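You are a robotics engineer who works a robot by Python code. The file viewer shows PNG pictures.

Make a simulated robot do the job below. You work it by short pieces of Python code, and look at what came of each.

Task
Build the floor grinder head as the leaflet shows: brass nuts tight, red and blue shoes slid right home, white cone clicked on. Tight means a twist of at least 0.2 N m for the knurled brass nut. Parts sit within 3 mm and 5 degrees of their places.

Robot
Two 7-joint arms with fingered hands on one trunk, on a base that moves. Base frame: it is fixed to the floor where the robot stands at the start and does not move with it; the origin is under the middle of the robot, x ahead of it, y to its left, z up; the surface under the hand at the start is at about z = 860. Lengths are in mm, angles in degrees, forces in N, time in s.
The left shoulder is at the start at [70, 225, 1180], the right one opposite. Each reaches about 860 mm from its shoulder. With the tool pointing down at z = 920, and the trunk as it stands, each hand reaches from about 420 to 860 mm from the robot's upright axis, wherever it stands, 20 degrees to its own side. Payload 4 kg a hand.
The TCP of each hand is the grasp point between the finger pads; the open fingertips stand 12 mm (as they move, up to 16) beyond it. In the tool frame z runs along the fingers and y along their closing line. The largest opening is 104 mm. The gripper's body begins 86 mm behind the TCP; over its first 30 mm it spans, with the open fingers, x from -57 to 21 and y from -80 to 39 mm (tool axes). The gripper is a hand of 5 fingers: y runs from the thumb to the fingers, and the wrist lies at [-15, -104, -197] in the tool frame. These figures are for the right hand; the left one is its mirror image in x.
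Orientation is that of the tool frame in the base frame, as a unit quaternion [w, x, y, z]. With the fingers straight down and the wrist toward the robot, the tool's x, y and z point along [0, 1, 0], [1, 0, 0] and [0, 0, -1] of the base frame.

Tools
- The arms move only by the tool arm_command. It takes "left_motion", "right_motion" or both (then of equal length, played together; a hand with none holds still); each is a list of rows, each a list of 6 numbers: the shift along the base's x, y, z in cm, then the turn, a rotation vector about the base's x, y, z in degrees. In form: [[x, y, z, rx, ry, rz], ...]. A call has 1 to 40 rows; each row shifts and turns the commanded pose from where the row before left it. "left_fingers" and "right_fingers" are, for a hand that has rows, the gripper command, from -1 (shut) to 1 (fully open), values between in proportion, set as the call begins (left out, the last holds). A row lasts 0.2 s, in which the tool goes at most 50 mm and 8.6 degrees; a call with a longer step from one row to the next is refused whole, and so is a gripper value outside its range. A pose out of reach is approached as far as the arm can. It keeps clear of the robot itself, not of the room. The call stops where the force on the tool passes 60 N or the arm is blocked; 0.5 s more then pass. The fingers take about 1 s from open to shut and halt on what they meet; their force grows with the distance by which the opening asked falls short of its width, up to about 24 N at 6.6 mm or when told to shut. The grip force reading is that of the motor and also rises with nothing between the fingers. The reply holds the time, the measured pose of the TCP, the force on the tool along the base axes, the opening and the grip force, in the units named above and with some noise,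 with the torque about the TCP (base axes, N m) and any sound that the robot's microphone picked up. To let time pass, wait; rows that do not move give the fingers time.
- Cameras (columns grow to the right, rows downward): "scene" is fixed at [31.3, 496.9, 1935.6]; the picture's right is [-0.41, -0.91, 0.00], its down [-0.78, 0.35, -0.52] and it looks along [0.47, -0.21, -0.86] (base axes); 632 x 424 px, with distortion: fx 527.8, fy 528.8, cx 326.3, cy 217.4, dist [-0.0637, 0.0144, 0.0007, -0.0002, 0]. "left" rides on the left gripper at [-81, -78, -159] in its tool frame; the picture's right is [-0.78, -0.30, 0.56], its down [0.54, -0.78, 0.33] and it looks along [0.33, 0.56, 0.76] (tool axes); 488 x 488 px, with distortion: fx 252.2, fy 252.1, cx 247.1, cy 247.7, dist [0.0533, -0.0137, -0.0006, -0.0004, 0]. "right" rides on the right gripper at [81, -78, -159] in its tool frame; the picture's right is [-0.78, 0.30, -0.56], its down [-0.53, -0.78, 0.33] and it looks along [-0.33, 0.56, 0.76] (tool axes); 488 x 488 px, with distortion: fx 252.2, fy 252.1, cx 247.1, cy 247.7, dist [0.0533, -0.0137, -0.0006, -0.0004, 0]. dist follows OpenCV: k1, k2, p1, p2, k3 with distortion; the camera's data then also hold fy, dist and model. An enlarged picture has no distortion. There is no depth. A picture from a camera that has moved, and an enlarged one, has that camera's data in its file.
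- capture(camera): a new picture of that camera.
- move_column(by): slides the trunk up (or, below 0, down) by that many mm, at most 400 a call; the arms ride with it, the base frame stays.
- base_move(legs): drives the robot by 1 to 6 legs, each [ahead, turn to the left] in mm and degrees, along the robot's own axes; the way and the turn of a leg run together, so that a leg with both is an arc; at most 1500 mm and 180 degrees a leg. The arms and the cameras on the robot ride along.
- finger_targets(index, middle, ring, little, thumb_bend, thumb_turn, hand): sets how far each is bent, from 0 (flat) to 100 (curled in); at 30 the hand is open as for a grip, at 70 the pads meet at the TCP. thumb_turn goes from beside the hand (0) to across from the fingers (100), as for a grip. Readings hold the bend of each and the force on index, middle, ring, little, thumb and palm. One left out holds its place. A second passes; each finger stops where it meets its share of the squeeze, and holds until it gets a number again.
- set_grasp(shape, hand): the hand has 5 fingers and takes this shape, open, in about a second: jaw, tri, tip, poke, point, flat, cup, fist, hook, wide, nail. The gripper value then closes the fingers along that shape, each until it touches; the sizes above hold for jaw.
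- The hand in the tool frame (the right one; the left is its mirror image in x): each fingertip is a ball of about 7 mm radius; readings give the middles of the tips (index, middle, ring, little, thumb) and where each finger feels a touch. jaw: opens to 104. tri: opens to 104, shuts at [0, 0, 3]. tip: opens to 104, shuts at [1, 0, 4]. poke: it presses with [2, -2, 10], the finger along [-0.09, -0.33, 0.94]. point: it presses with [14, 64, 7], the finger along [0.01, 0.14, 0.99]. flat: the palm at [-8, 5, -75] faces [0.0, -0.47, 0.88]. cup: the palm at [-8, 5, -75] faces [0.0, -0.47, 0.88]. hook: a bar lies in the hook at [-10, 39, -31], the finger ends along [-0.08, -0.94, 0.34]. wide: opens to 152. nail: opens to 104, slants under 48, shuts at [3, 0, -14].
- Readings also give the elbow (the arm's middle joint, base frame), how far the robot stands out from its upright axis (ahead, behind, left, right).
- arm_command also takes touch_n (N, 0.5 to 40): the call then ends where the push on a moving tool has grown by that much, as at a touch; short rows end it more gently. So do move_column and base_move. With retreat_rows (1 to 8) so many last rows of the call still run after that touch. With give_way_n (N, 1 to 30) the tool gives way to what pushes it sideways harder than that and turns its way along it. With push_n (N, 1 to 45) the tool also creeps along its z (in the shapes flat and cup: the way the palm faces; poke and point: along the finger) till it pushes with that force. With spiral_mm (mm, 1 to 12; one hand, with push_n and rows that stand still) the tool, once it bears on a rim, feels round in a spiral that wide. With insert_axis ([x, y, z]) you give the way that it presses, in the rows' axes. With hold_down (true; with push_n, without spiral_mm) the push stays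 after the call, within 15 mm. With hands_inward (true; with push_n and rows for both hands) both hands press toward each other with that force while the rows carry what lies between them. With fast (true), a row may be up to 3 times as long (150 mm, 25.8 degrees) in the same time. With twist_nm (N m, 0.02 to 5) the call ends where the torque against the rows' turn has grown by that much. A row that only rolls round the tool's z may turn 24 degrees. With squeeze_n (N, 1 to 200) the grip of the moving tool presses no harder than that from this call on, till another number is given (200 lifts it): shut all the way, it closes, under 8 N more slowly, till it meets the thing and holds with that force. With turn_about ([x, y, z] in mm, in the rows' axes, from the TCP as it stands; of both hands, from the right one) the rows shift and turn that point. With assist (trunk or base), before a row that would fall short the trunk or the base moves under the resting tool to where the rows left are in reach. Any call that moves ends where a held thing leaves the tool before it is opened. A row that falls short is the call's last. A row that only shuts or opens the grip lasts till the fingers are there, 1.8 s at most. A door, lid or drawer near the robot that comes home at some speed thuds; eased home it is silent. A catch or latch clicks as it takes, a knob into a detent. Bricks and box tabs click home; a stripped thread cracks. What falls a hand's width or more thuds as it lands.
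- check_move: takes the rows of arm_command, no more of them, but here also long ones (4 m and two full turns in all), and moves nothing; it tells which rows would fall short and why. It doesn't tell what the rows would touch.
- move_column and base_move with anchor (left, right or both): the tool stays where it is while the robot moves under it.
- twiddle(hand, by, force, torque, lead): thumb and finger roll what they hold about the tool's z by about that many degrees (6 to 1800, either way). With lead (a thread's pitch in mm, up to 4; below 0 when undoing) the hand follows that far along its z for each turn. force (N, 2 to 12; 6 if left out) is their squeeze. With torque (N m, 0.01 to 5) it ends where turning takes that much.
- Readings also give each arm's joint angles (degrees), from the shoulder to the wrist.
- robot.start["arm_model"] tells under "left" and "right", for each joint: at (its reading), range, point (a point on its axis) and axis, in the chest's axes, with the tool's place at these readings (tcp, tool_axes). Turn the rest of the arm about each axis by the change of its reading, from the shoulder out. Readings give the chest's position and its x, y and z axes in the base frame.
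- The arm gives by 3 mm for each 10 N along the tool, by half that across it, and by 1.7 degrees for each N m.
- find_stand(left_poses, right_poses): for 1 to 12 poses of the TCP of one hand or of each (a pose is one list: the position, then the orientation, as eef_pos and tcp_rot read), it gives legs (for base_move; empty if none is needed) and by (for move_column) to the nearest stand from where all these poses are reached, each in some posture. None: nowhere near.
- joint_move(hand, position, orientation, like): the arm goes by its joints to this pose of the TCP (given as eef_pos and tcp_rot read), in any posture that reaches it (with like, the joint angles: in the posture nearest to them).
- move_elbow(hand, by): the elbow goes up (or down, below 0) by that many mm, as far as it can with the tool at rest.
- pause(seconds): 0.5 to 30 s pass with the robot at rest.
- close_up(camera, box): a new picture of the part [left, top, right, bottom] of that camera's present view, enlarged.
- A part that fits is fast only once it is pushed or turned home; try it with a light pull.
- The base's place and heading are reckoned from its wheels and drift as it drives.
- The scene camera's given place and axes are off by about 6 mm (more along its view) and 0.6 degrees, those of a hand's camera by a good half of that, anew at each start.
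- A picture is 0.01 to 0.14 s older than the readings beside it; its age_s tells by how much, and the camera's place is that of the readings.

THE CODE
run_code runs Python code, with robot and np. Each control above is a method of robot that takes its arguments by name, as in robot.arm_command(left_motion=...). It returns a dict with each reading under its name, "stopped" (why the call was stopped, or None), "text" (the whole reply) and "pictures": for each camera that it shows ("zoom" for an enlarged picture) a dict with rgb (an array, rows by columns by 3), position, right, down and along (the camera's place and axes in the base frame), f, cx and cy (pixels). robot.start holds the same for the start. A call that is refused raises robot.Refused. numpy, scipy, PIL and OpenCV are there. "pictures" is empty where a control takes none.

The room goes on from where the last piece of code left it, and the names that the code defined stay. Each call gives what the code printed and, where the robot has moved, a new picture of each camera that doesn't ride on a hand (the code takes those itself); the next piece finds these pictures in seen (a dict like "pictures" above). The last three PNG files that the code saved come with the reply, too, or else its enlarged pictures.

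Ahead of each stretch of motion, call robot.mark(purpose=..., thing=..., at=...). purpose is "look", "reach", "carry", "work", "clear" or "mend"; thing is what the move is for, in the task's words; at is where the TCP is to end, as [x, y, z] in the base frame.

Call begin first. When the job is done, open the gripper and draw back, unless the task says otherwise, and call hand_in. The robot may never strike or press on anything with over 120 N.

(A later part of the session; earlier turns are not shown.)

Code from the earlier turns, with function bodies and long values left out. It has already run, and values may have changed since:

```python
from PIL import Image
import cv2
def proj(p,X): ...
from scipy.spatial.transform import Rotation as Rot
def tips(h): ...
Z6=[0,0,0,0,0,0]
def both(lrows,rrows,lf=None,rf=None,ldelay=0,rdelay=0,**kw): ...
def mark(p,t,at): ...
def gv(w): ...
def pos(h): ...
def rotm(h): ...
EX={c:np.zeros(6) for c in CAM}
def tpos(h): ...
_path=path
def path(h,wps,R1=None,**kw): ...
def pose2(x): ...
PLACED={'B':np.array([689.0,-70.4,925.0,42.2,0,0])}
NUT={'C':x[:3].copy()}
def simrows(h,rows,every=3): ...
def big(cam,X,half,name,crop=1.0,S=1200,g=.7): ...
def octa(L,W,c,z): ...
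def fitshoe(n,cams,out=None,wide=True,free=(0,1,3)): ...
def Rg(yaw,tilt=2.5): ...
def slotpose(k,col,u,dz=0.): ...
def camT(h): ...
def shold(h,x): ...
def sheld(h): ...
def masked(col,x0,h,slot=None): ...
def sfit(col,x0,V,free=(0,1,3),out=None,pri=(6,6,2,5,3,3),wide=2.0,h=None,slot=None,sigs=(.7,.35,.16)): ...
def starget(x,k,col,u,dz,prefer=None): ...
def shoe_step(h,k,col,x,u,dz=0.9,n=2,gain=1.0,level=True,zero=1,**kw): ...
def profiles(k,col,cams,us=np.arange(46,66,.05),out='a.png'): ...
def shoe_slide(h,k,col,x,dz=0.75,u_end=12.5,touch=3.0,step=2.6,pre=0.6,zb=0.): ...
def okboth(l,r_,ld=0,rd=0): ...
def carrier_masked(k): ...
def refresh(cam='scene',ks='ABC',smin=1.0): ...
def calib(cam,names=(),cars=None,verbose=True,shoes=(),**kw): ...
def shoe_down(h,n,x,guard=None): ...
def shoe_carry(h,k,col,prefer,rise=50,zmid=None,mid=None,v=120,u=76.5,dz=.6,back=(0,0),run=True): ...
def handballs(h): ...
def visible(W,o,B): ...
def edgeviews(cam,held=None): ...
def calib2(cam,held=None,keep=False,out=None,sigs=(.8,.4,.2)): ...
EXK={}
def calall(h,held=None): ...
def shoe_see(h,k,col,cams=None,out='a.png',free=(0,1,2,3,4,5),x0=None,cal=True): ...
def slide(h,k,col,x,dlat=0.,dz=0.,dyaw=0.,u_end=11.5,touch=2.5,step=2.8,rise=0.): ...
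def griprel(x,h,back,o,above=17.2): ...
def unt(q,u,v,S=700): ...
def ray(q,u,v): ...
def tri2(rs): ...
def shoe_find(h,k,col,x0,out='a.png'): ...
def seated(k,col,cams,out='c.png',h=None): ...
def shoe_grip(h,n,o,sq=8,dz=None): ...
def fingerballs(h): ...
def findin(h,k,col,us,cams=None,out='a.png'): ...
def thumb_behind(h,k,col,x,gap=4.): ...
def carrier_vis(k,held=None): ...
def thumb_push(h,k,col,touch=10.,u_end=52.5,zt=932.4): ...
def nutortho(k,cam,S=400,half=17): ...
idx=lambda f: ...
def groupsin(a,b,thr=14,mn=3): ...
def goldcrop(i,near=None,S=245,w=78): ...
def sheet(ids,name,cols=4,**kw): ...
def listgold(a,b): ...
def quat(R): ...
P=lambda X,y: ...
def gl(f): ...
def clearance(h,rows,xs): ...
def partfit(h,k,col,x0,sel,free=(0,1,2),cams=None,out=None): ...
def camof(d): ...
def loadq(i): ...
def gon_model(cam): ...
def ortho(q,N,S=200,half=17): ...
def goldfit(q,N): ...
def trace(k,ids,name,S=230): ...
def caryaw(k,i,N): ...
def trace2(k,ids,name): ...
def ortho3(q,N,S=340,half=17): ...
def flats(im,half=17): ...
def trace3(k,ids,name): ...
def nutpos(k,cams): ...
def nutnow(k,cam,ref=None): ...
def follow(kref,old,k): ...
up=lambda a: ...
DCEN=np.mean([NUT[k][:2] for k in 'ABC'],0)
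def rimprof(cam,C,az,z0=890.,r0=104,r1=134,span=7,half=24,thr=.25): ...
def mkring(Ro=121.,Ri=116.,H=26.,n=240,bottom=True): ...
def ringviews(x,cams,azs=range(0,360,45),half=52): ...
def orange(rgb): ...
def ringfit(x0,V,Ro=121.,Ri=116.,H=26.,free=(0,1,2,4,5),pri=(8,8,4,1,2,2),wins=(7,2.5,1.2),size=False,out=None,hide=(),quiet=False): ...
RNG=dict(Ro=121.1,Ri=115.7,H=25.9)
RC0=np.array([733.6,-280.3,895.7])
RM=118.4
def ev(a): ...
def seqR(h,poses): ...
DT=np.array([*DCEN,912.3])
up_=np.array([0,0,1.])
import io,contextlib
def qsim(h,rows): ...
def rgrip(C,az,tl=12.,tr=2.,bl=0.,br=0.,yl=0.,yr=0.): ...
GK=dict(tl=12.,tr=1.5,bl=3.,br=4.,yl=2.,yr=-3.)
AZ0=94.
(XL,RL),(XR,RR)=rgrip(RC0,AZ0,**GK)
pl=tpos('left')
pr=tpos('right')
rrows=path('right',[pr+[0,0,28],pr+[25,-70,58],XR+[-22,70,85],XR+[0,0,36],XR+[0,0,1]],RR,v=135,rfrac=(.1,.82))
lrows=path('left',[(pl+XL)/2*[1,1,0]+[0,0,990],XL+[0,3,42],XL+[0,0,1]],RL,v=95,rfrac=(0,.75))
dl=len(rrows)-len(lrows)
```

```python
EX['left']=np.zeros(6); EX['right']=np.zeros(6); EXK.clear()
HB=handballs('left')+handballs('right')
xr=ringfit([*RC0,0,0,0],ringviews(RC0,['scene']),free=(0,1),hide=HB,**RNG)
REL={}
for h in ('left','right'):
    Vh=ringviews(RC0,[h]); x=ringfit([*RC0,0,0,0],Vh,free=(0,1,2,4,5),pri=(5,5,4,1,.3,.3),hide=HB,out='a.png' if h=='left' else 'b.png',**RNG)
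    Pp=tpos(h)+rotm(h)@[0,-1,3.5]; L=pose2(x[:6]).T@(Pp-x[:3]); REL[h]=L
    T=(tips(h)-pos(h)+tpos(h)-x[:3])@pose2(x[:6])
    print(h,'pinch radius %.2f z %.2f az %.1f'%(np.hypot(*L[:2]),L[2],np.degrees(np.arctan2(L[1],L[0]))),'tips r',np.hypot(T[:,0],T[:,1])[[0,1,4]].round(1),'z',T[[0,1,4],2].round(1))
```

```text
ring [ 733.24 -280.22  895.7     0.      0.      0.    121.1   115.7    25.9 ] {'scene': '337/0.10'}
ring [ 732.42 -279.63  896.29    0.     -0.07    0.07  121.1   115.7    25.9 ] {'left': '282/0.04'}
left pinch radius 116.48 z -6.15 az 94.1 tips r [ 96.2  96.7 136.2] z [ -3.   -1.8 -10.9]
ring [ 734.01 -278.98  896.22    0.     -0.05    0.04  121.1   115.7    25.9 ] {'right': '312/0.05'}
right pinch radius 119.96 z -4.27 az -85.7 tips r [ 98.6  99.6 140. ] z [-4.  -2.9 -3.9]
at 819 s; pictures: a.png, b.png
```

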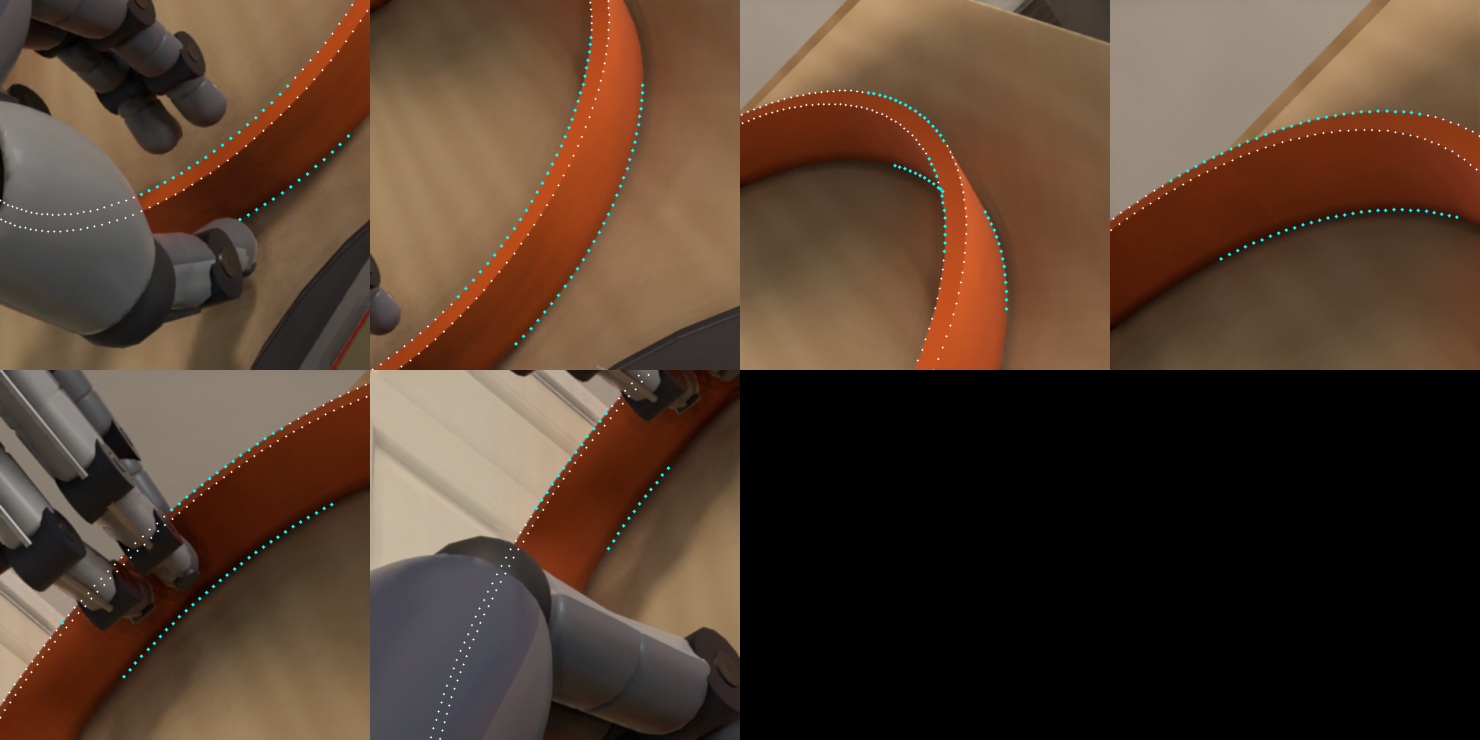

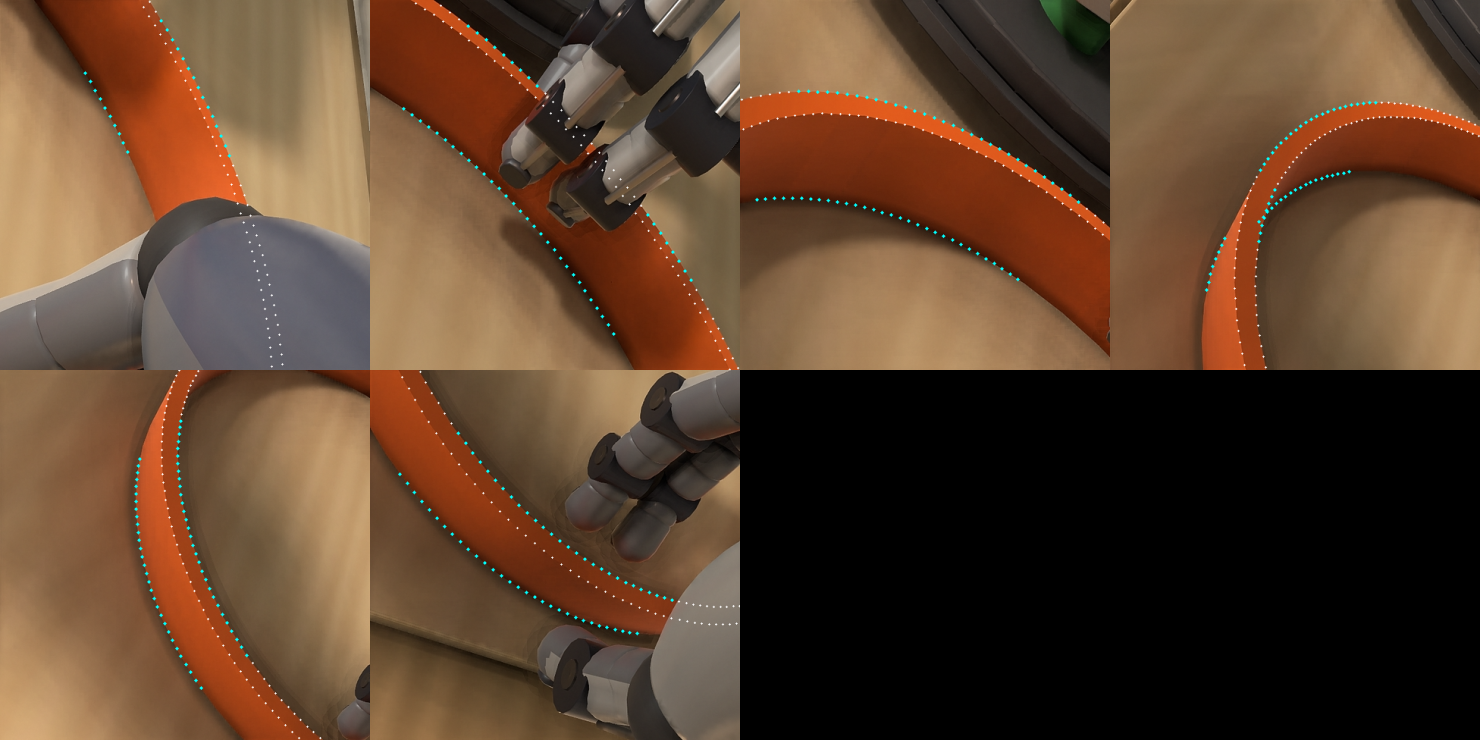

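```python
l=[[0,.08,0,0,0,0]]*2+[Z6]*5; r_=[[0,.07,-.025,0,0,0]]*2+[Z6]*5
r=both(l,r_,lf=-1,rf=-1,squeeze_n=10)
def ringrel(x0,show_=True,pri=(5,5,4,1,.5,.5),outs=(None,None)):
    HB=handballs('left')+handballs('right'); O={}
    for h,out in zip(('left','right'),outs):
        x=ringfit(x0,ringviews(x0,[h]),free=(0,1,2,4,5),pri=pri,hide=HB,out=out,**RNG); O[h]=x
        Pp=tpos(h)+rotm(h)@[0,-1,3.5]; L=pose2(x[:6]).T@(Pp-x[:3]); T=(tips(h)-pos(h)+tpos(h)-x[:3])@pose2(x[:6])
        print(h,'pinch radius %.2f z %.2f az %.1f'%(np.hypot(*L[:2]),L[2],np.degrees(np.arctan2(L[1],L[0]))),'tips r',np.hypot(T[:,0],T[:,1])[[0,1,4]].round(1),'z',T[[0,1,4],2].round(1))
    return O
O=ringrel(np.array([*RC0,0,0,0]))
xr=ringfit([*RC0,0,0,0],ringviews(RC0,['scene']),free=(0,1),hide=handballs('left')+handballs('right'),**RNG)
a=big('left',tpos('left'),35,'a.png',S=700)[2]; b=big('right',tpos('right'),35,'a.png',S=700)[2]; Image.fromarray(np.hstack([a,b])).save('a.png')
```

```text
t 822.4 stopped None
  left [ 724.8 -162.8  892.4] yaw -84.7 z [ 0.07  -0.206] F [0.0, -2.6, 1.0] T [0.01, 0.01, 0.03] w 0.1 ff [7.3, 4.5, 0.0, 0.0, 9.5, 0.0] q [ 75  -8 -83  45 108 -48 -53]
  right [ 742.2 -396.3  895.7] yaw 91.0 z [0.069 0.03 ] F [-0.4, 2.2, 0.2] T [0.0, 0.0, -0.04] w 0.8 ff [5.6, 4.1, 0.1, 0.0, 7.9, 0.0] q [  72   52  -69   41  117  -89 -102]
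  | left_mean force: [0.37, -1.92, 0.27]
  | left_touch: [[-9.0, 1.4, 3.6], [9.0, 1.0, 3.0], -, -, [0.0, -2.8, 3.5]]
  | right_mean force: [-0.54, 1.67, 0.47]
  | right_touch: [[7.8, 1.4, 3.7], [-9.9, 2.6, 3.9], -, -, [0.2, -3.2, 2.9]]
ring [ 733.3  -279.97  894.94    0.     -0.06   -0.02  121.1   115.7    25.9 ] {'left': '284/0.04'}
left pinch radius 117.73 z -6.11 az 94.1 tips r [110.1 110.  124.7] z [-7.  -4.9 -7. ]
ring [ 733.81 -279.4   896.66    0.      0.01    0.06  121.1   115.7    25.9 ] {'right': '302/0.06'}
right pinch radius 118.11 z -4.36 az -85.8 tips r [110.5 110.7 125.2] z [-4.8 -3.1 -3.9]
ring [ 733.35 -280.15  895.7     0.      0.      0.    121.1   115.7    25.9 ] {'scene': '344/0.10'}
at 822 s; pictures: scene, a.png
```

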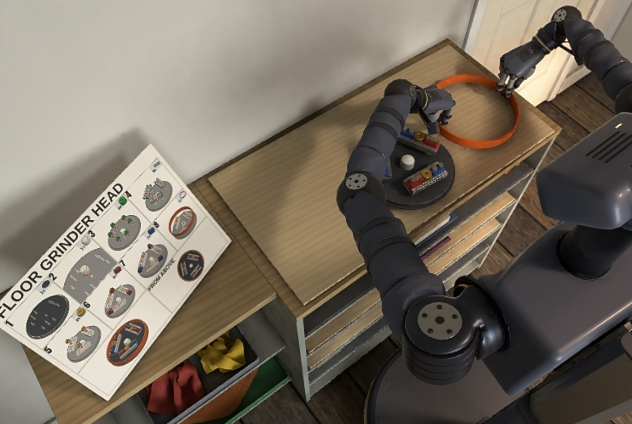

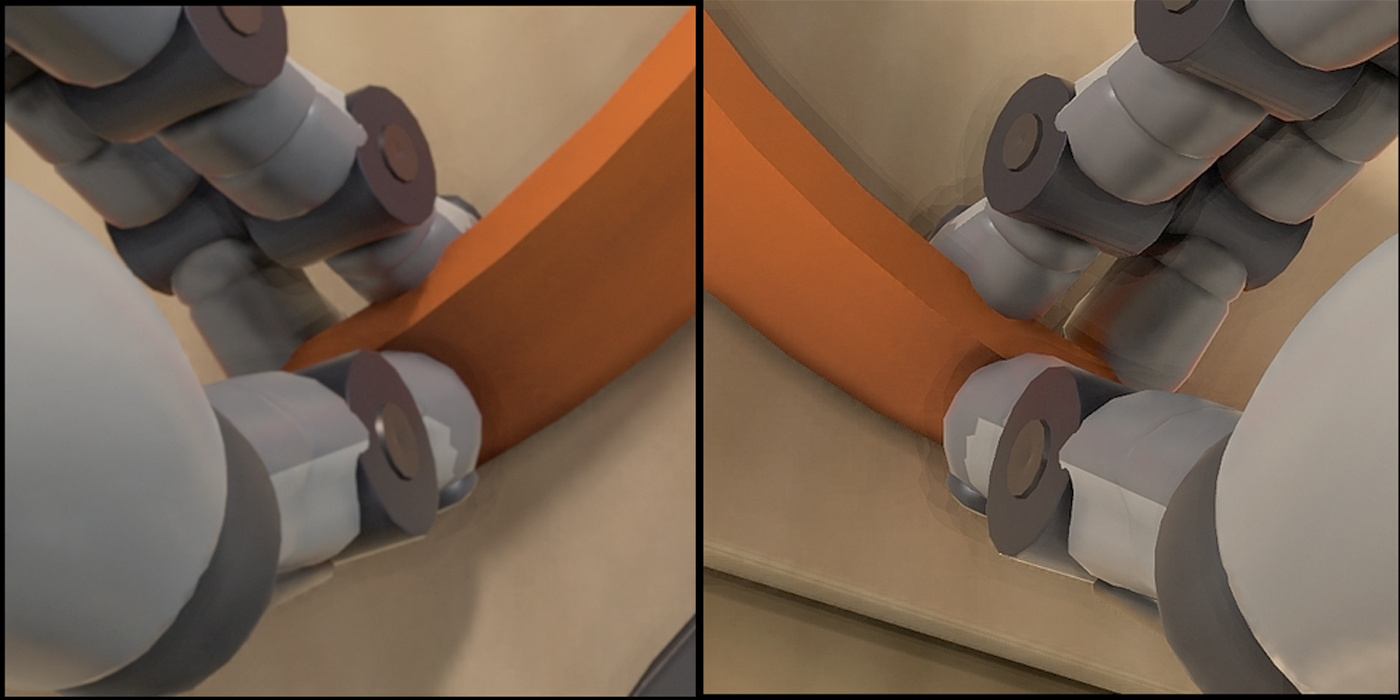

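```python
def ringrows(C,crow):
    """rows for both hands that move the ring (middle C) rigidly by the rows crow"""
    out={}
    for h in ('left','right'):
        d=tpos(h)-C; rows=[]
        for r_ in crow:
            d2=Rot.from_rotvec(r_[3:],degrees=True).apply(d); rows.append([*(np.array(r_[:3])+(d2-d)/10).round(4).tolist(),*r_[3:]]); d=d2
        out[h]=rows
    return out['left'],out['right']
C0=np.array([733.45,-279.9,895.8]); AZ1=67.5
C1=np.array([*DCEN,896.3+6+25.9]); Rz=Rot.from_euler('z',AZ1-AZ0,degrees=True).as_matrix()
wps=[C0+[-2,4,55],C0+[-12,38,88],C1*[1,1,0]+[9,-26,986],C1+[0,0,38],C1]
crow=_path('right',wps,Rz,v=92,p0=C0,R0_=np.eye(3),rfrac=(.2,.74))
l,r_=ringrows(C0,crow); print(len(l)); okboth(l,r_)
C=C0.copy()
for c in crow: C+=np.array(c[:3])*10; print((C-[*DCEN,25.9]).round(0),end=' ')
print(); simrows('left',l,3); simrows('right',r_,3)
def fingerclear(h,rows):
    p=tpos(h).copy(); R=np.eye(3); B=fingerballs(h); pts=np.array([c for c,_ in B])-p; rad=np.array([r for _,r in B])-2; out=[]
    for r_ in rows:
        p=p+np.array(r_[:3])*10; R=Rot.from_rotvec(np.array(r_[3:]),degrees=True).as_matrix()@R; W=pts@R.T+p; best=(1e9,'')
        for k,xc in PLACED.items():
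            L=(W-xc[:3])@pose2(xc)
            for lo,hi,nm in (((-52.3,-20.3,-15),(52.3,20.3,0),'car'),((-50,-9,0),(50,9,11),'shoe'),((-47,-6,0),(47,6,17.5),'stud'),((-13,-13,0),(13,13,12),'nut')):
                d=(np.linalg.norm(np.maximum(0,np.maximum(np.array(lo)-L,L-np.array(hi))),axis=1)-rad).min()
                if d<best[0]: best=(d,k+nm)
        out.append('%.0f%s'%best)
    print(h,' '.join(out))
ex=[[0,0,-.8,0,0,0]]*2; fingerclear('left',l+ex); fingerclear('right',r_+ex)
```

```text
21
[  92. -259.  880.] [  92. -259.  891.] [  91. -258.  904.] [  90. -256.  917.] [  89. -254.  931.] [  86. -243.  946.] [  82. -228.  957.] [  76. -210.  958.] [  68. -186.  959.] [  58. -158.  959.] [  46. -127.  960.] [ 35. -96. 960.] [ 24. -68. 960.] [ 15. -44. 960.] [  9. -26. 960.] [  3. -10. 954.] [  0.  -1. 943.] [  0.   0. 933.] [  0.   0. 922.] [  0.   0. 911.] [  0.   0. 902.] 
2 [ 78  -7 -83  48 108 -49 -49] elbow [ 498.  205. 1112.]
5 [ 82  -4 -81  52 109 -53 -48] elbow [ 502.  221. 1132.]
8 [ 82   2 -77  52 114 -63 -60] elbow [ 502.  254. 1133.]
11 [ 80  12 -74  58 119 -74 -70] elbow [ 492.  314. 1126.]
14 [ 80  18 -73  59 122 -83 -79] elbow [ 481.  348. 1125.]
17 [ 77  23 -73  62 121 -82 -81] elbow [ 469.  370. 1110.]
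20 [ 74  22 -74  61 120 -81 -84] elbow [ 467.  367. 1096.]
2 [ 75  54 -69  44 116 -91 -98] elbow [ 438. -451. 1129.]
5 [ 78  58 -68  54 117 -91 -89] elbow [ 423. -467. 1143.]
8 [ 75  68 -68  80 117 -77 -68] elbow [ 378. -498. 1146.]
11 [ 74  72 -71 106 106 -62 -39] elbow [ 357. -509. 1150.]
14 [ 76  69 -73 121  90 -57 -10] elbow [ 373. -501. 1149.]
17 [ 74  66 -76 124  82 -54  -4] elbow [ 386. -492. 1138.]
20 [ 70  65 -78 123  78 -51  -4] elbow [ 385. -491. 1128.]
left 43Bcar 47Bcar 50Bcar 53Bcar 57Bcar 59Bnut 58Bnut 50Bnut 38Bstud 29Bstud 31Bstud 32Astud 30Astud 30Astud 34Astud 36Anut 33Anut 26Anut 18Anut 13Anut 8Acar 4Acar 1Acar
right 247Bcar 247Bcar 248Bcar 248Bcar 248Bcar 241Bcar 228Bcar 210Bcar 186Bcar 158Bcar 130Bcar 104Bcar 83Bstud 68Bstud 60Bstud 51Bstud 40Cstud 33Cstud 27Cstud 22Cstud 18Cshoe 14Cshoe 11Cshoe
at 822 s; pictures: scene
```

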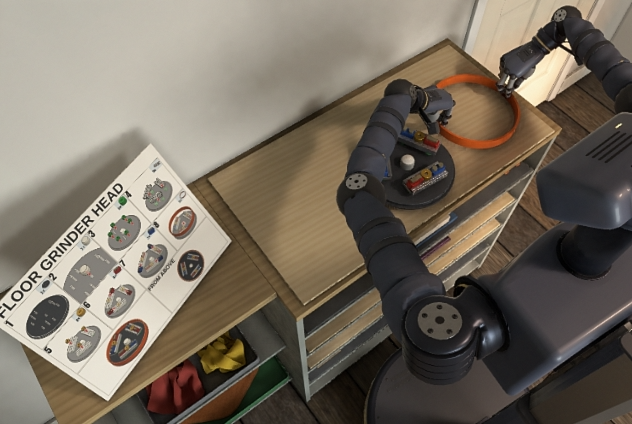

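```python
Xf=tpos('left')+rotm('left')@[-12,22,-18]
def setex(h,x,xt):
    """shift camera h so that the ring it saw at x lies at xt"""
    EX[h][:3]+=xt[:3]-x[:3]
for h in ('left','right'): setex(h,O[h],np.array([733.35,-280.15,895.8]))
Xf=tpos('left')+rotm('left')@[-12,22,-18]
FV={c:big(c,Xf,38,n,S=900,g=.6) for c,n in (('left','a.png'),('right','b.png'),('scene','c.png'))}
```

```text
at 822 s; pictures: a.png, b.png, c.png
```

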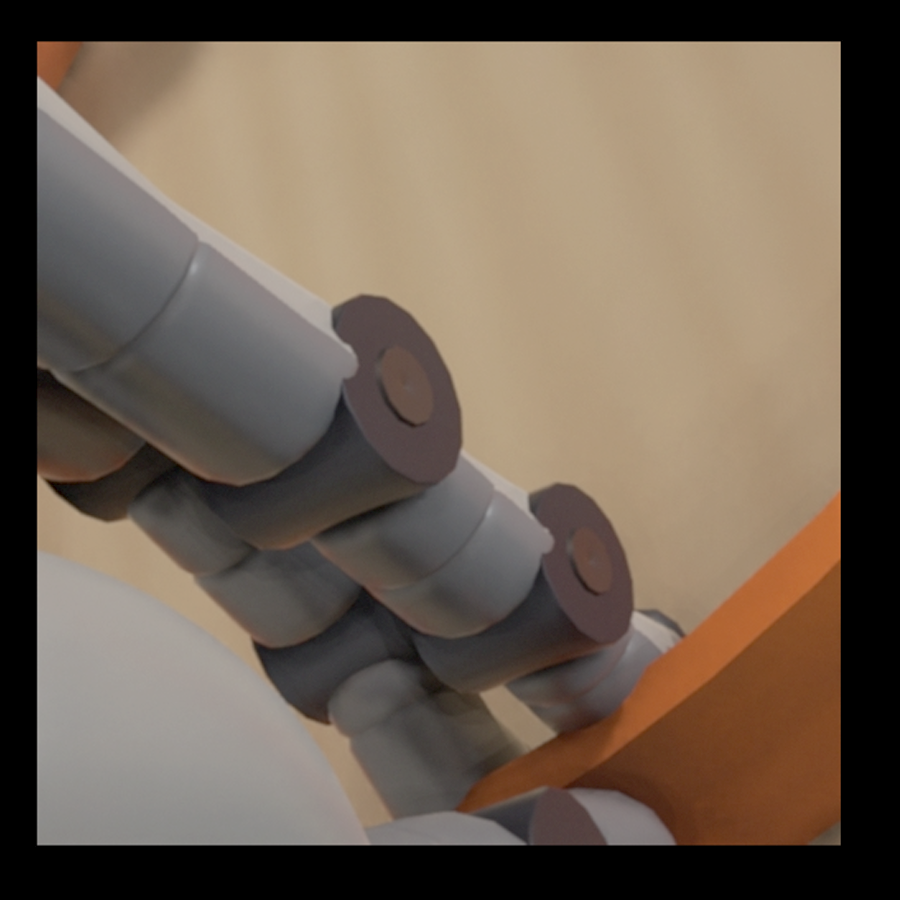

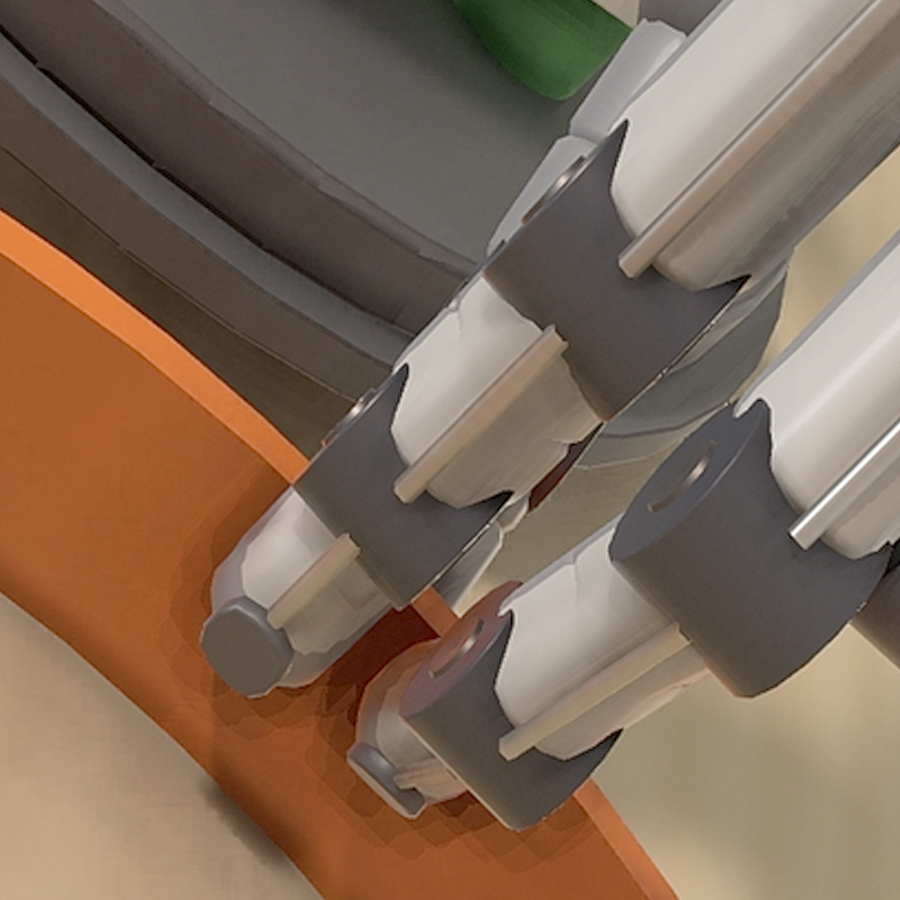

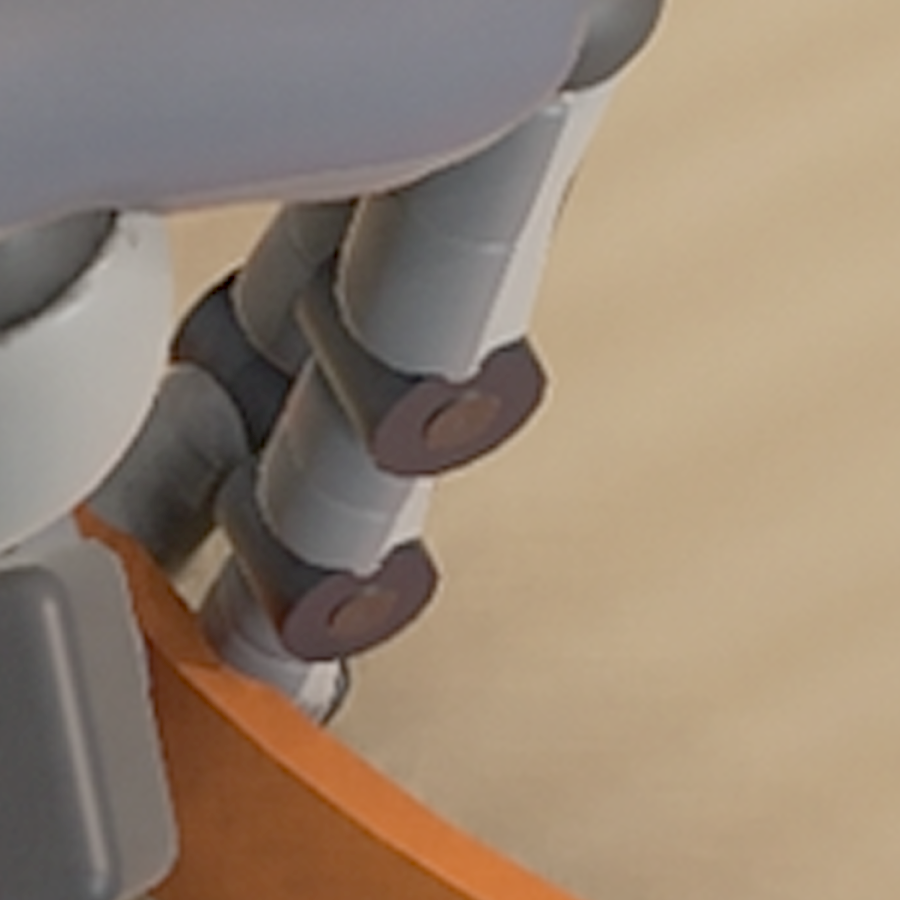

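```python
def rayof(c,uv):
    q,M,_=FV[c]; u,v=cv2.invertAffineTransform(M)@[*uv,1]; d=q['along']+q['right']*(u-q['cx'])/q['f']+q['down']*(v-q['cy'])/q['f']; return q['position'],d/np.linalg.norm(d)
def tri3(obs):
    A=np.zeros((3,3)); b=np.zeros(3); Rs=[rayof(c,uv) for c,uv in obs.items()]
    for o_,d in Rs: Pm=np.eye(3)-np.outer(d,d); A+=Pm; b+=Pm@o_
    X=np.linalg.solve(A,b); return X,[round(float(np.linalg.norm(np.cross(X-o_,d))),2) for o_,d in Rs]
Cc=np.array([733.35,-280.15,895.8]); Bm=np.stack([ev(AZ0),ev(AZ0+90),[0,0,1]],1)
J={}
for n,obs in (('iDIP',dict(left=(592,561),right=(348,420),scene=(364,612))),('iPIP',dict(left=(405,385),right=(553,190),scene=(463,421)))):
    X,e=tri3(obs); J[n]=X; print(n,((X-Cc)@Bm).round(1),e,'tool',(rotm('left').T@(X-tpos('left'))).round(1))
# middle finger: look for the joint that fits the right camera's pin and the outline of its far end in the other two
for n,uv in (('mDIP',(457,650)),('mPIP',(681,477))):
    o_,d=rayof('right',uv)
    for rr in ((104,100,96,92) if n=='mDIP' else (96,92,88,84)):
        t=(rr-(o_-Cc)@ev(AZ0))/(d@ev(AZ0)); X=o_+t*d; Xe=X+rotm('left')[:,0]*15.5
        px=lambda c,Y:(FV[c][1]@[*proj(FV[c][0],Y)[0],1]).round()
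        print(n,((X-Cc)@Bm).round(1),'far end in left',px('left',Xe),'scene',px('scene',Xe))
for n in J:
    Xe=J[n]+rotm('left')[:,0]*15.5; print(n,'far end in left',px('left',Xe),'scene',px('scene',Xe))
```

```text
iDIP [109.9  18.1   9.7] [0.31, 0.3, 0.14] tool [-17.4   9.6 -11.3]
iPIP [107.9  20.7  35.1] [0.21, 0.3, 0.17] tool [-18.8  16.9 -35.9]
mDIP [104.   -2.3   5.8] far end in left [299. 727.] scene [162. 333.]
mDIP [100.   -1.    7.7] far end in left [291. 677.] scene [213. 311.]
mDIP [96.   0.4  9.6] far end in left [284. 628.] scene [264. 290.]
mDIP [92.   1.7 11.4] far end in left [276. 579.] scene [316. 268.]
mPIP [96.  -0.8 32.9] far end in left [ 84. 527.] scene [310.  91.]
mPIP [92.   0.5 34.5] far end in left [ 80. 477.] scene [361.  72.]
mPIP [88.   1.8 36. ] far end in left [ 76. 428.] scene [413.  52.]
mPIP [84.   3.2 37.5] far end in left [ 72. 379.] scene [464.  33.]
iDIP far end in left [445. 652.] scene [252. 487.]
iPIP far end in left [252. 489.] scene [349. 293.]
at 822 s; pictures: none, as the robot has not moved
```

```python
l,r_=ringrows(C0,crow); okboth(l,r_)
mark('carry','orange ring',tpos('right')+np.array(r_)[:,:3].sum(0)*10)
r=both(l+[Z6]*2,r_+[Z6]*2)
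print(r.get('text')[-400:] if r.get('stopped') else '')
```

```text
t 827.3 stopped None
  left [685.2  91.5 926. ] yaw -111.0 z [-0.029 -0.213] F [-0.1, -1.1, -0.2] T [0.01, 0.02, 0.02] w 0.1 ff [6.9, 4.2, 0.0, 0.0, 10.3, 0.1] q [ 75  23 -76  62 122 -80 -84]
  right [ 596.4 -129.   926.6] yaw 64.9 z [ 0.077 -0.003] F [1.4, 0.5, -0.8] T [0.05, 0.0, -0.01] w 0.2 ff [5.4, 3.6, 0.1, 0.1, 8.2, 0.0] q [ 72  66 -80 123  79 -50  -4]
  | left_mean force: [-0.26, -1.16, -0.86]
  | left_touch: [[-8.2, 1.0, 4.1], [8.9, 1.9, 3.2], -, -, [-0.2, -3.1, 4.2]]
  | right_mean force: [0.27, 1.48, -0.72]
  | right_touch: [[7.4, 0.9, 3.9], [-9.7, 3.0, 3.7], -, -, [-0.2, -1.4, 3.1]]
at 827 s; pictures: scene
```

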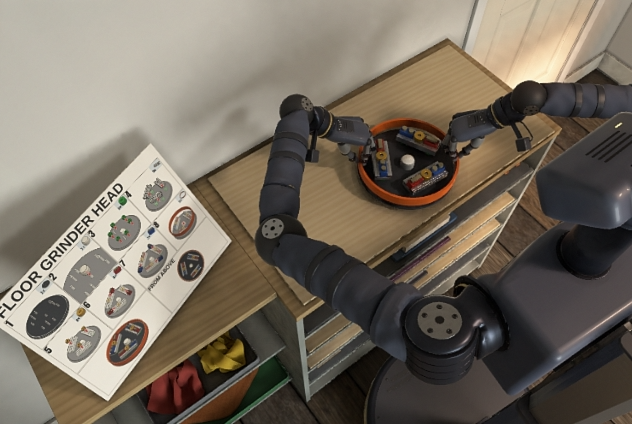

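```python
refresh('scene'); EXK.clear(); calall('left')
for k in 'ABC': NUT[k]=nutpos(k,['scene'])
print('nuts',np.mean([NUT[k][:2] for k in 'ABC'],0).round(2),'carriers',np.mean([PLACED[k][:2] for k in 'ABC'],0).round(2),DCEN.round(2))
def ringnow(x0,out='a.png',each=True):
    HB=handballs('left')+handballs('right'); V=ringviews(x0,['scene','left','right'])
    x=ringfit(x0,V,hide=HB,out=out,**RNG)
    if each:
        for c in ('scene','left','right'): ringfit(x[:6],[q for q in V if q['cam']==c],free=(0,1) if c=='scene' else (0,1,2,4,5),wins=(2.5,1.2),pri=(3,3,2,1,.5,.5),hide=HB,**RNG)
    B=np.array([x[:3]+pose2(x[:6])@(115.7*ev(a)-[0,0,25.9]) for a in range(0,360,45)])
    print('offset from disc',(x[:2]-DCEN).round(2),'bottom over disc top',(B[:,2]-896.3).round(1)); return x
xr=ringnow(np.array([*C1,0,0,0]))
```

```text
refresh A scene [-0.05 -0.02 -0.02] 1.33 
  refresh B scene [-0.61 -0.35 -0.23] 1.26 
  refresh C scene [-0.   -0.01 -0.01] 1.49 
  left ex [-0.4  -2.5   0.06 -0.04 -0.11 -0.01] B:66/1.17 A:106/1.14 C:150/1.20 C:93/0.94
  right ex [-0.99  0.28  1.74 -0.03 -0.12 -0.07] A:119/1.30 A:80/1.44 C:85/1.20 C:124/1.34
nuts [641.47 -20.28] carriers [641.41 -20.6 ] [641.67 -20.57]
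ring [640.35 -20.07 928.47   0.    -0.65  -0.41 121.1  115.7   25.9 ] {'scene': '374/0.22', 'left': '227/0.10', 'right': '257/0.11'}
ring [640.28 -19.73 928.47   0.    -0.65  -0.41 121.1  115.7   25.9 ] {'scene': '375/0.17'}
ring [640.83 -19.09 929.13   0.    -0.65  -0.3  121.1  115.7   25.9 ] {'left': '225/0.08'}
ring [640.24 -20.48 928.9    0.    -0.63  -0.53 121.1  115.7   25.9 ] {'right': '256/0.06'}
offset from disc [-1.32  0.49] bottom over disc top [7.6 6.6 5.4 4.8 5.  5.9 7.1 7.8]
at 827 s; pictures: a.png
```

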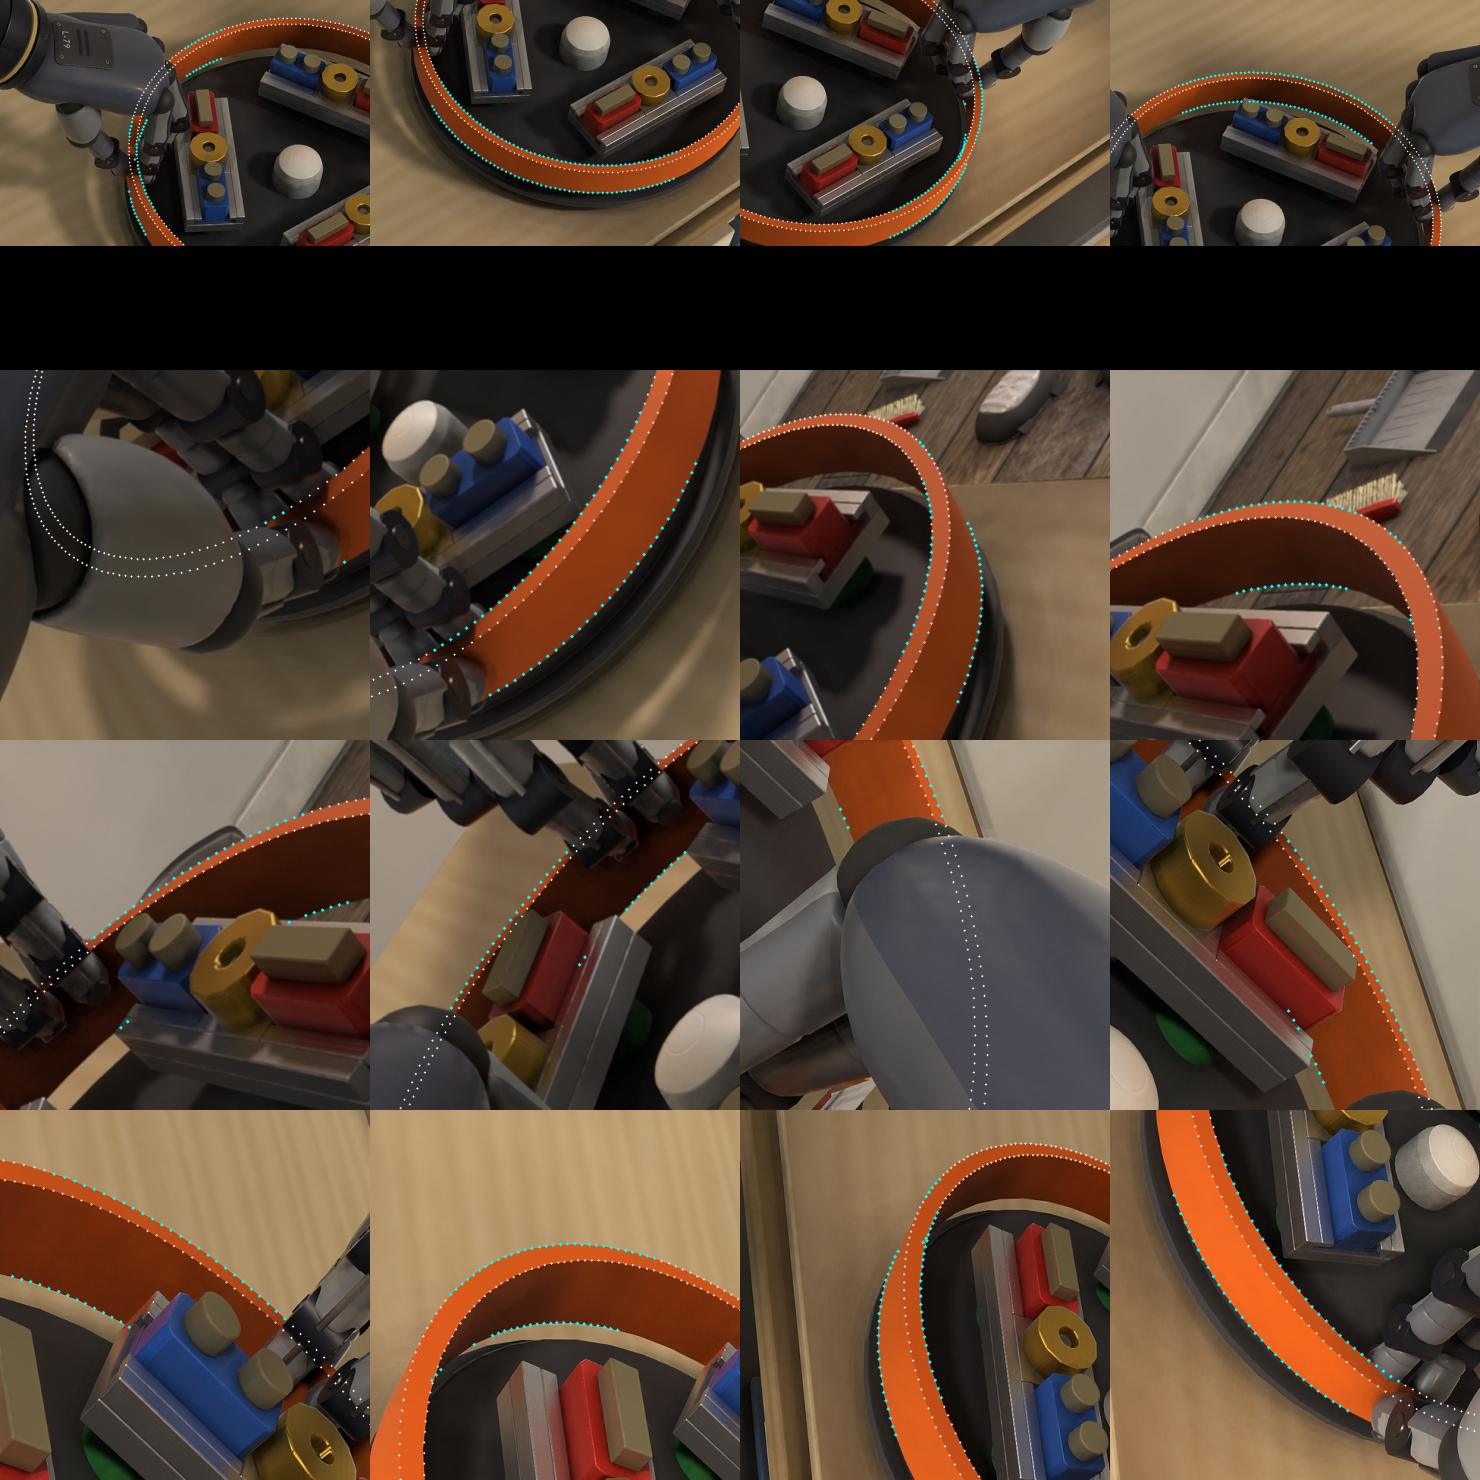

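```python
DCEN=np.array([641.5,-20.5]); rv=Rot.from_matrix(pose2(xr[:6]).T).as_rotvec(degrees=True); d=DCEN-xr[:2]; tot=xr[2]-912.3; print(rv.round(2),d.round(2),round(tot,2))
crow=[[*(d*.6/10),-.10,*(rv*.55)],[*(d*.4/10),-.18,*(rv*.45)]]+[[0,0,-s/10,0,0,0] for s in (1.8,1.3,1.0,1.0,1.2,1.6,1.8,1.6)]
rest=tot-.8+np.array(crow)[:,2].sum()*10; crow+=[[0,0,-rest*f/10,0,0,0] for f in (.6,.4)]; print(round(rest,2))
crow=np.round(crow,4).tolist(); l,r_=ringrows(xr[:3],crow); okboth(l,r_)
mark('carry','orange ring',tpos('right')+np.array(r_)[:,:3].sum(0)*10)
r=both(l,r_,touch_n=4.)
refresh('scene'); EXK.clear(); calall('left')
x0=xr.copy(); x0[:2]=DCEN; x0[2]=(tpos('left')[2]+tpos('right')[2])/2+1.3; x0[4:6]=0
xr=ringnow(x0)
```

```text
[0.41 0.65 0.  ] [ 1.15 -0.43] 16.17
1.27
t 830.0 stopped None
  left [686.2  89.7 911.7] yaw -111.2 z [-0.038 -0.209] F [0.3, -1.0, -1.2] T [0.01, 0.02, 0.04] w 0.1 ff [7.9, 3.6, 0.0, 0.0, 9.4, 0.0] q [ 74  22 -76  59 121 -80 -86]
  right [ 598.6 -129.7  911.3] yaw 64.9 z [0.065 0.004] F [0.3, 1.7, -0.7] T [0.01, -0.02, 0.01] w 1.0 ff [4.9, 4.6, 0.0, 0.1, 7.6, 0.0] q [ 70  65 -81 121  78 -48  -5]
  | left_touch: [[-10.2, 2.3, 1.9], [8.9, 0.5, 3.5], -, -, [-1.0, -2.4, 3.4]]
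  | right_touch: [[7.9, 1.7, 4.3], [-8.2, 3.6, 2.5], -, -, [0.2, -1.8, 2.1]]
  refresh A scene [-0.15  0.07  0.01] 1.3 
  refresh B scene [-0.02 -0.02  0.21] 1.38 
  refresh C scene [-0.07  0.11  0.09] 1.52 
  left ex [-0.09 -0.63  0.07  0.05 -0.1  -0.03] B:71/1.15 A:100/1.23 C:136/1.15 C:87/0.81
  right ex [-0.8   0.11  0.79  0.08  0.07 -0.09] A:118/1.24 A:80/1.41 C:85/1.21 C:124/1.37
ring [641.75 -20.33 912.96   0.    -0.03   0.1  121.1  115.7   25.9 ] {'scene': '295/0.15', 'left': '148/0.12', 'right': '185/0.13'}
ring [641.83 -20.34 912.96   0.    -0.03   0.1  121.1  115.7   25.9 ] {'scene': '294/0.16'}
ring [642.48 -19.   913.94   0.    -0.12   0.25 121.1  115.7   25.9 ] {'left': '149/0.09'}
ring [641.55 -20.92 913.48   0.     0.11  -0.04 121.1  115.7   25.9 ] {'right': '183/0.09'}
offset from disc [0.25 0.17] bottom over disc top [-9.2 -9.1 -9.  -9.1 -9.3 -9.4 -9.4 -9.3]
at 836 s; pictures: scene, a.png
```

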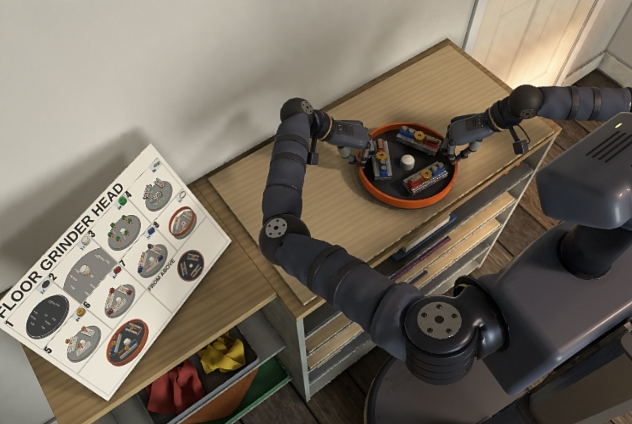

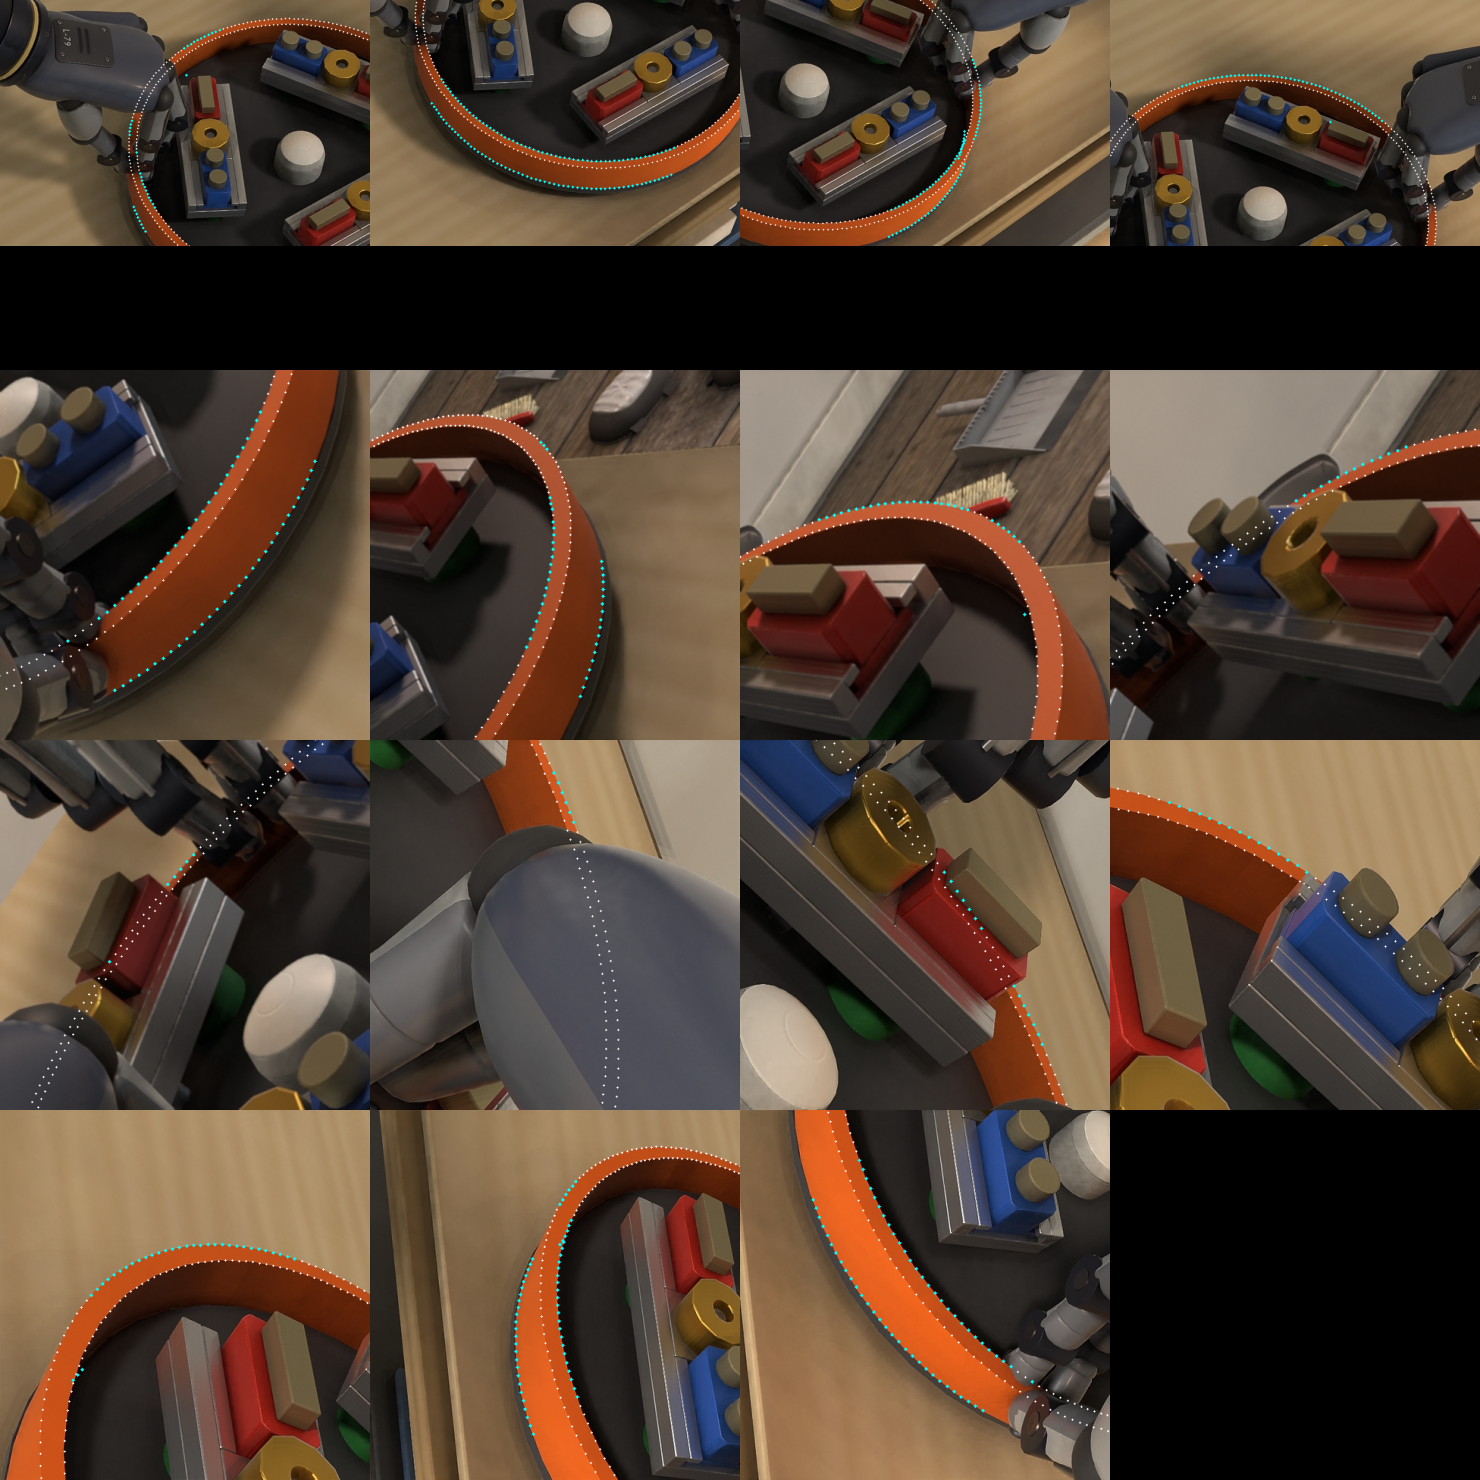

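```python
mark('clear','orange ring',tpos('right')+[0,0,60])
r=both([[0,0,-.03,0,0,0]]+[Z6]*3,[[0,0,-.04,0,0,0]]+[Z6]*3,lf=gv(10),rf=gv(11))
EXK.clear(); calall('left'); xr=ringnow(xr,out=None,each=False)
for h in ('left','right'):
    T=(tips(h)-pos(h)+tpos(h)-xr[:3]); print(h,'tips r',np.hypot(T[:,0],T[:,1])[[0,1,4]].round(1),'z',T[[0,1,4],2].round(1))
big('scene',tpos('left')+[0,-10,10],50,'a.png',S=900);
```

```text
t 838.0 stopped None
  left [686.5  89.7 911.6] yaw -111.3 z [-0.038 -0.209] F [0.3, 0.4, 0.3] T [0.01, 0.0, 0.03] w 9.1 ff [0.0, 0.3, 0.0, 0.0, 0.0, 0.0] q [ 74  21 -76  59 121 -80 -86]
  right [ 599.8 -130.1  911.6] yaw 64.8 z [0.065 0.004] F [0.7, -0.4, -0.4] T [-0.02, 0.03, 0.04] w 9.0 ff [0.0, 0.0, 0.1, 0.0, 0.0, 0.1] q [ 70  65 -81 121  78 -48  -5]
  | left_mean force: [0.21, 0.89, -0.44]
  | right_mean force: [-0.31, 0.3, -0.29]
  left ex [ 0.67 -0.19 -0.99 -0.16 -0.19 -0.25] B:72/1.13 A:101/1.14 C:136/1.16 C:87/0.75
  right ex [-3.41  1.83 -1.58  0.19 -0.1  -0.36] A:118/1.12 A:80/1.32 C:84/1.06 C:124/1.25
ring [641.64 -20.78 913.31   0.    -0.08   0.05 121.1  115.7   25.9 ] {'scene': '325/0.20', 'left': '160/0.28', 'right': '197/0.11'}
offset from disc [ 0.14 -0.28] bottom over disc top [-8.7 -8.7 -8.8 -8.9 -9.  -9.1 -9.  -8.8]
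left tips r [105.5 107.3 130.2] z [-3.8 -3.8 -8.2]
right tips r [103.6 105.4 129.8] z [-7.2 -5.9 -6.4]
at 845 s; pictures: scene, a.png
```

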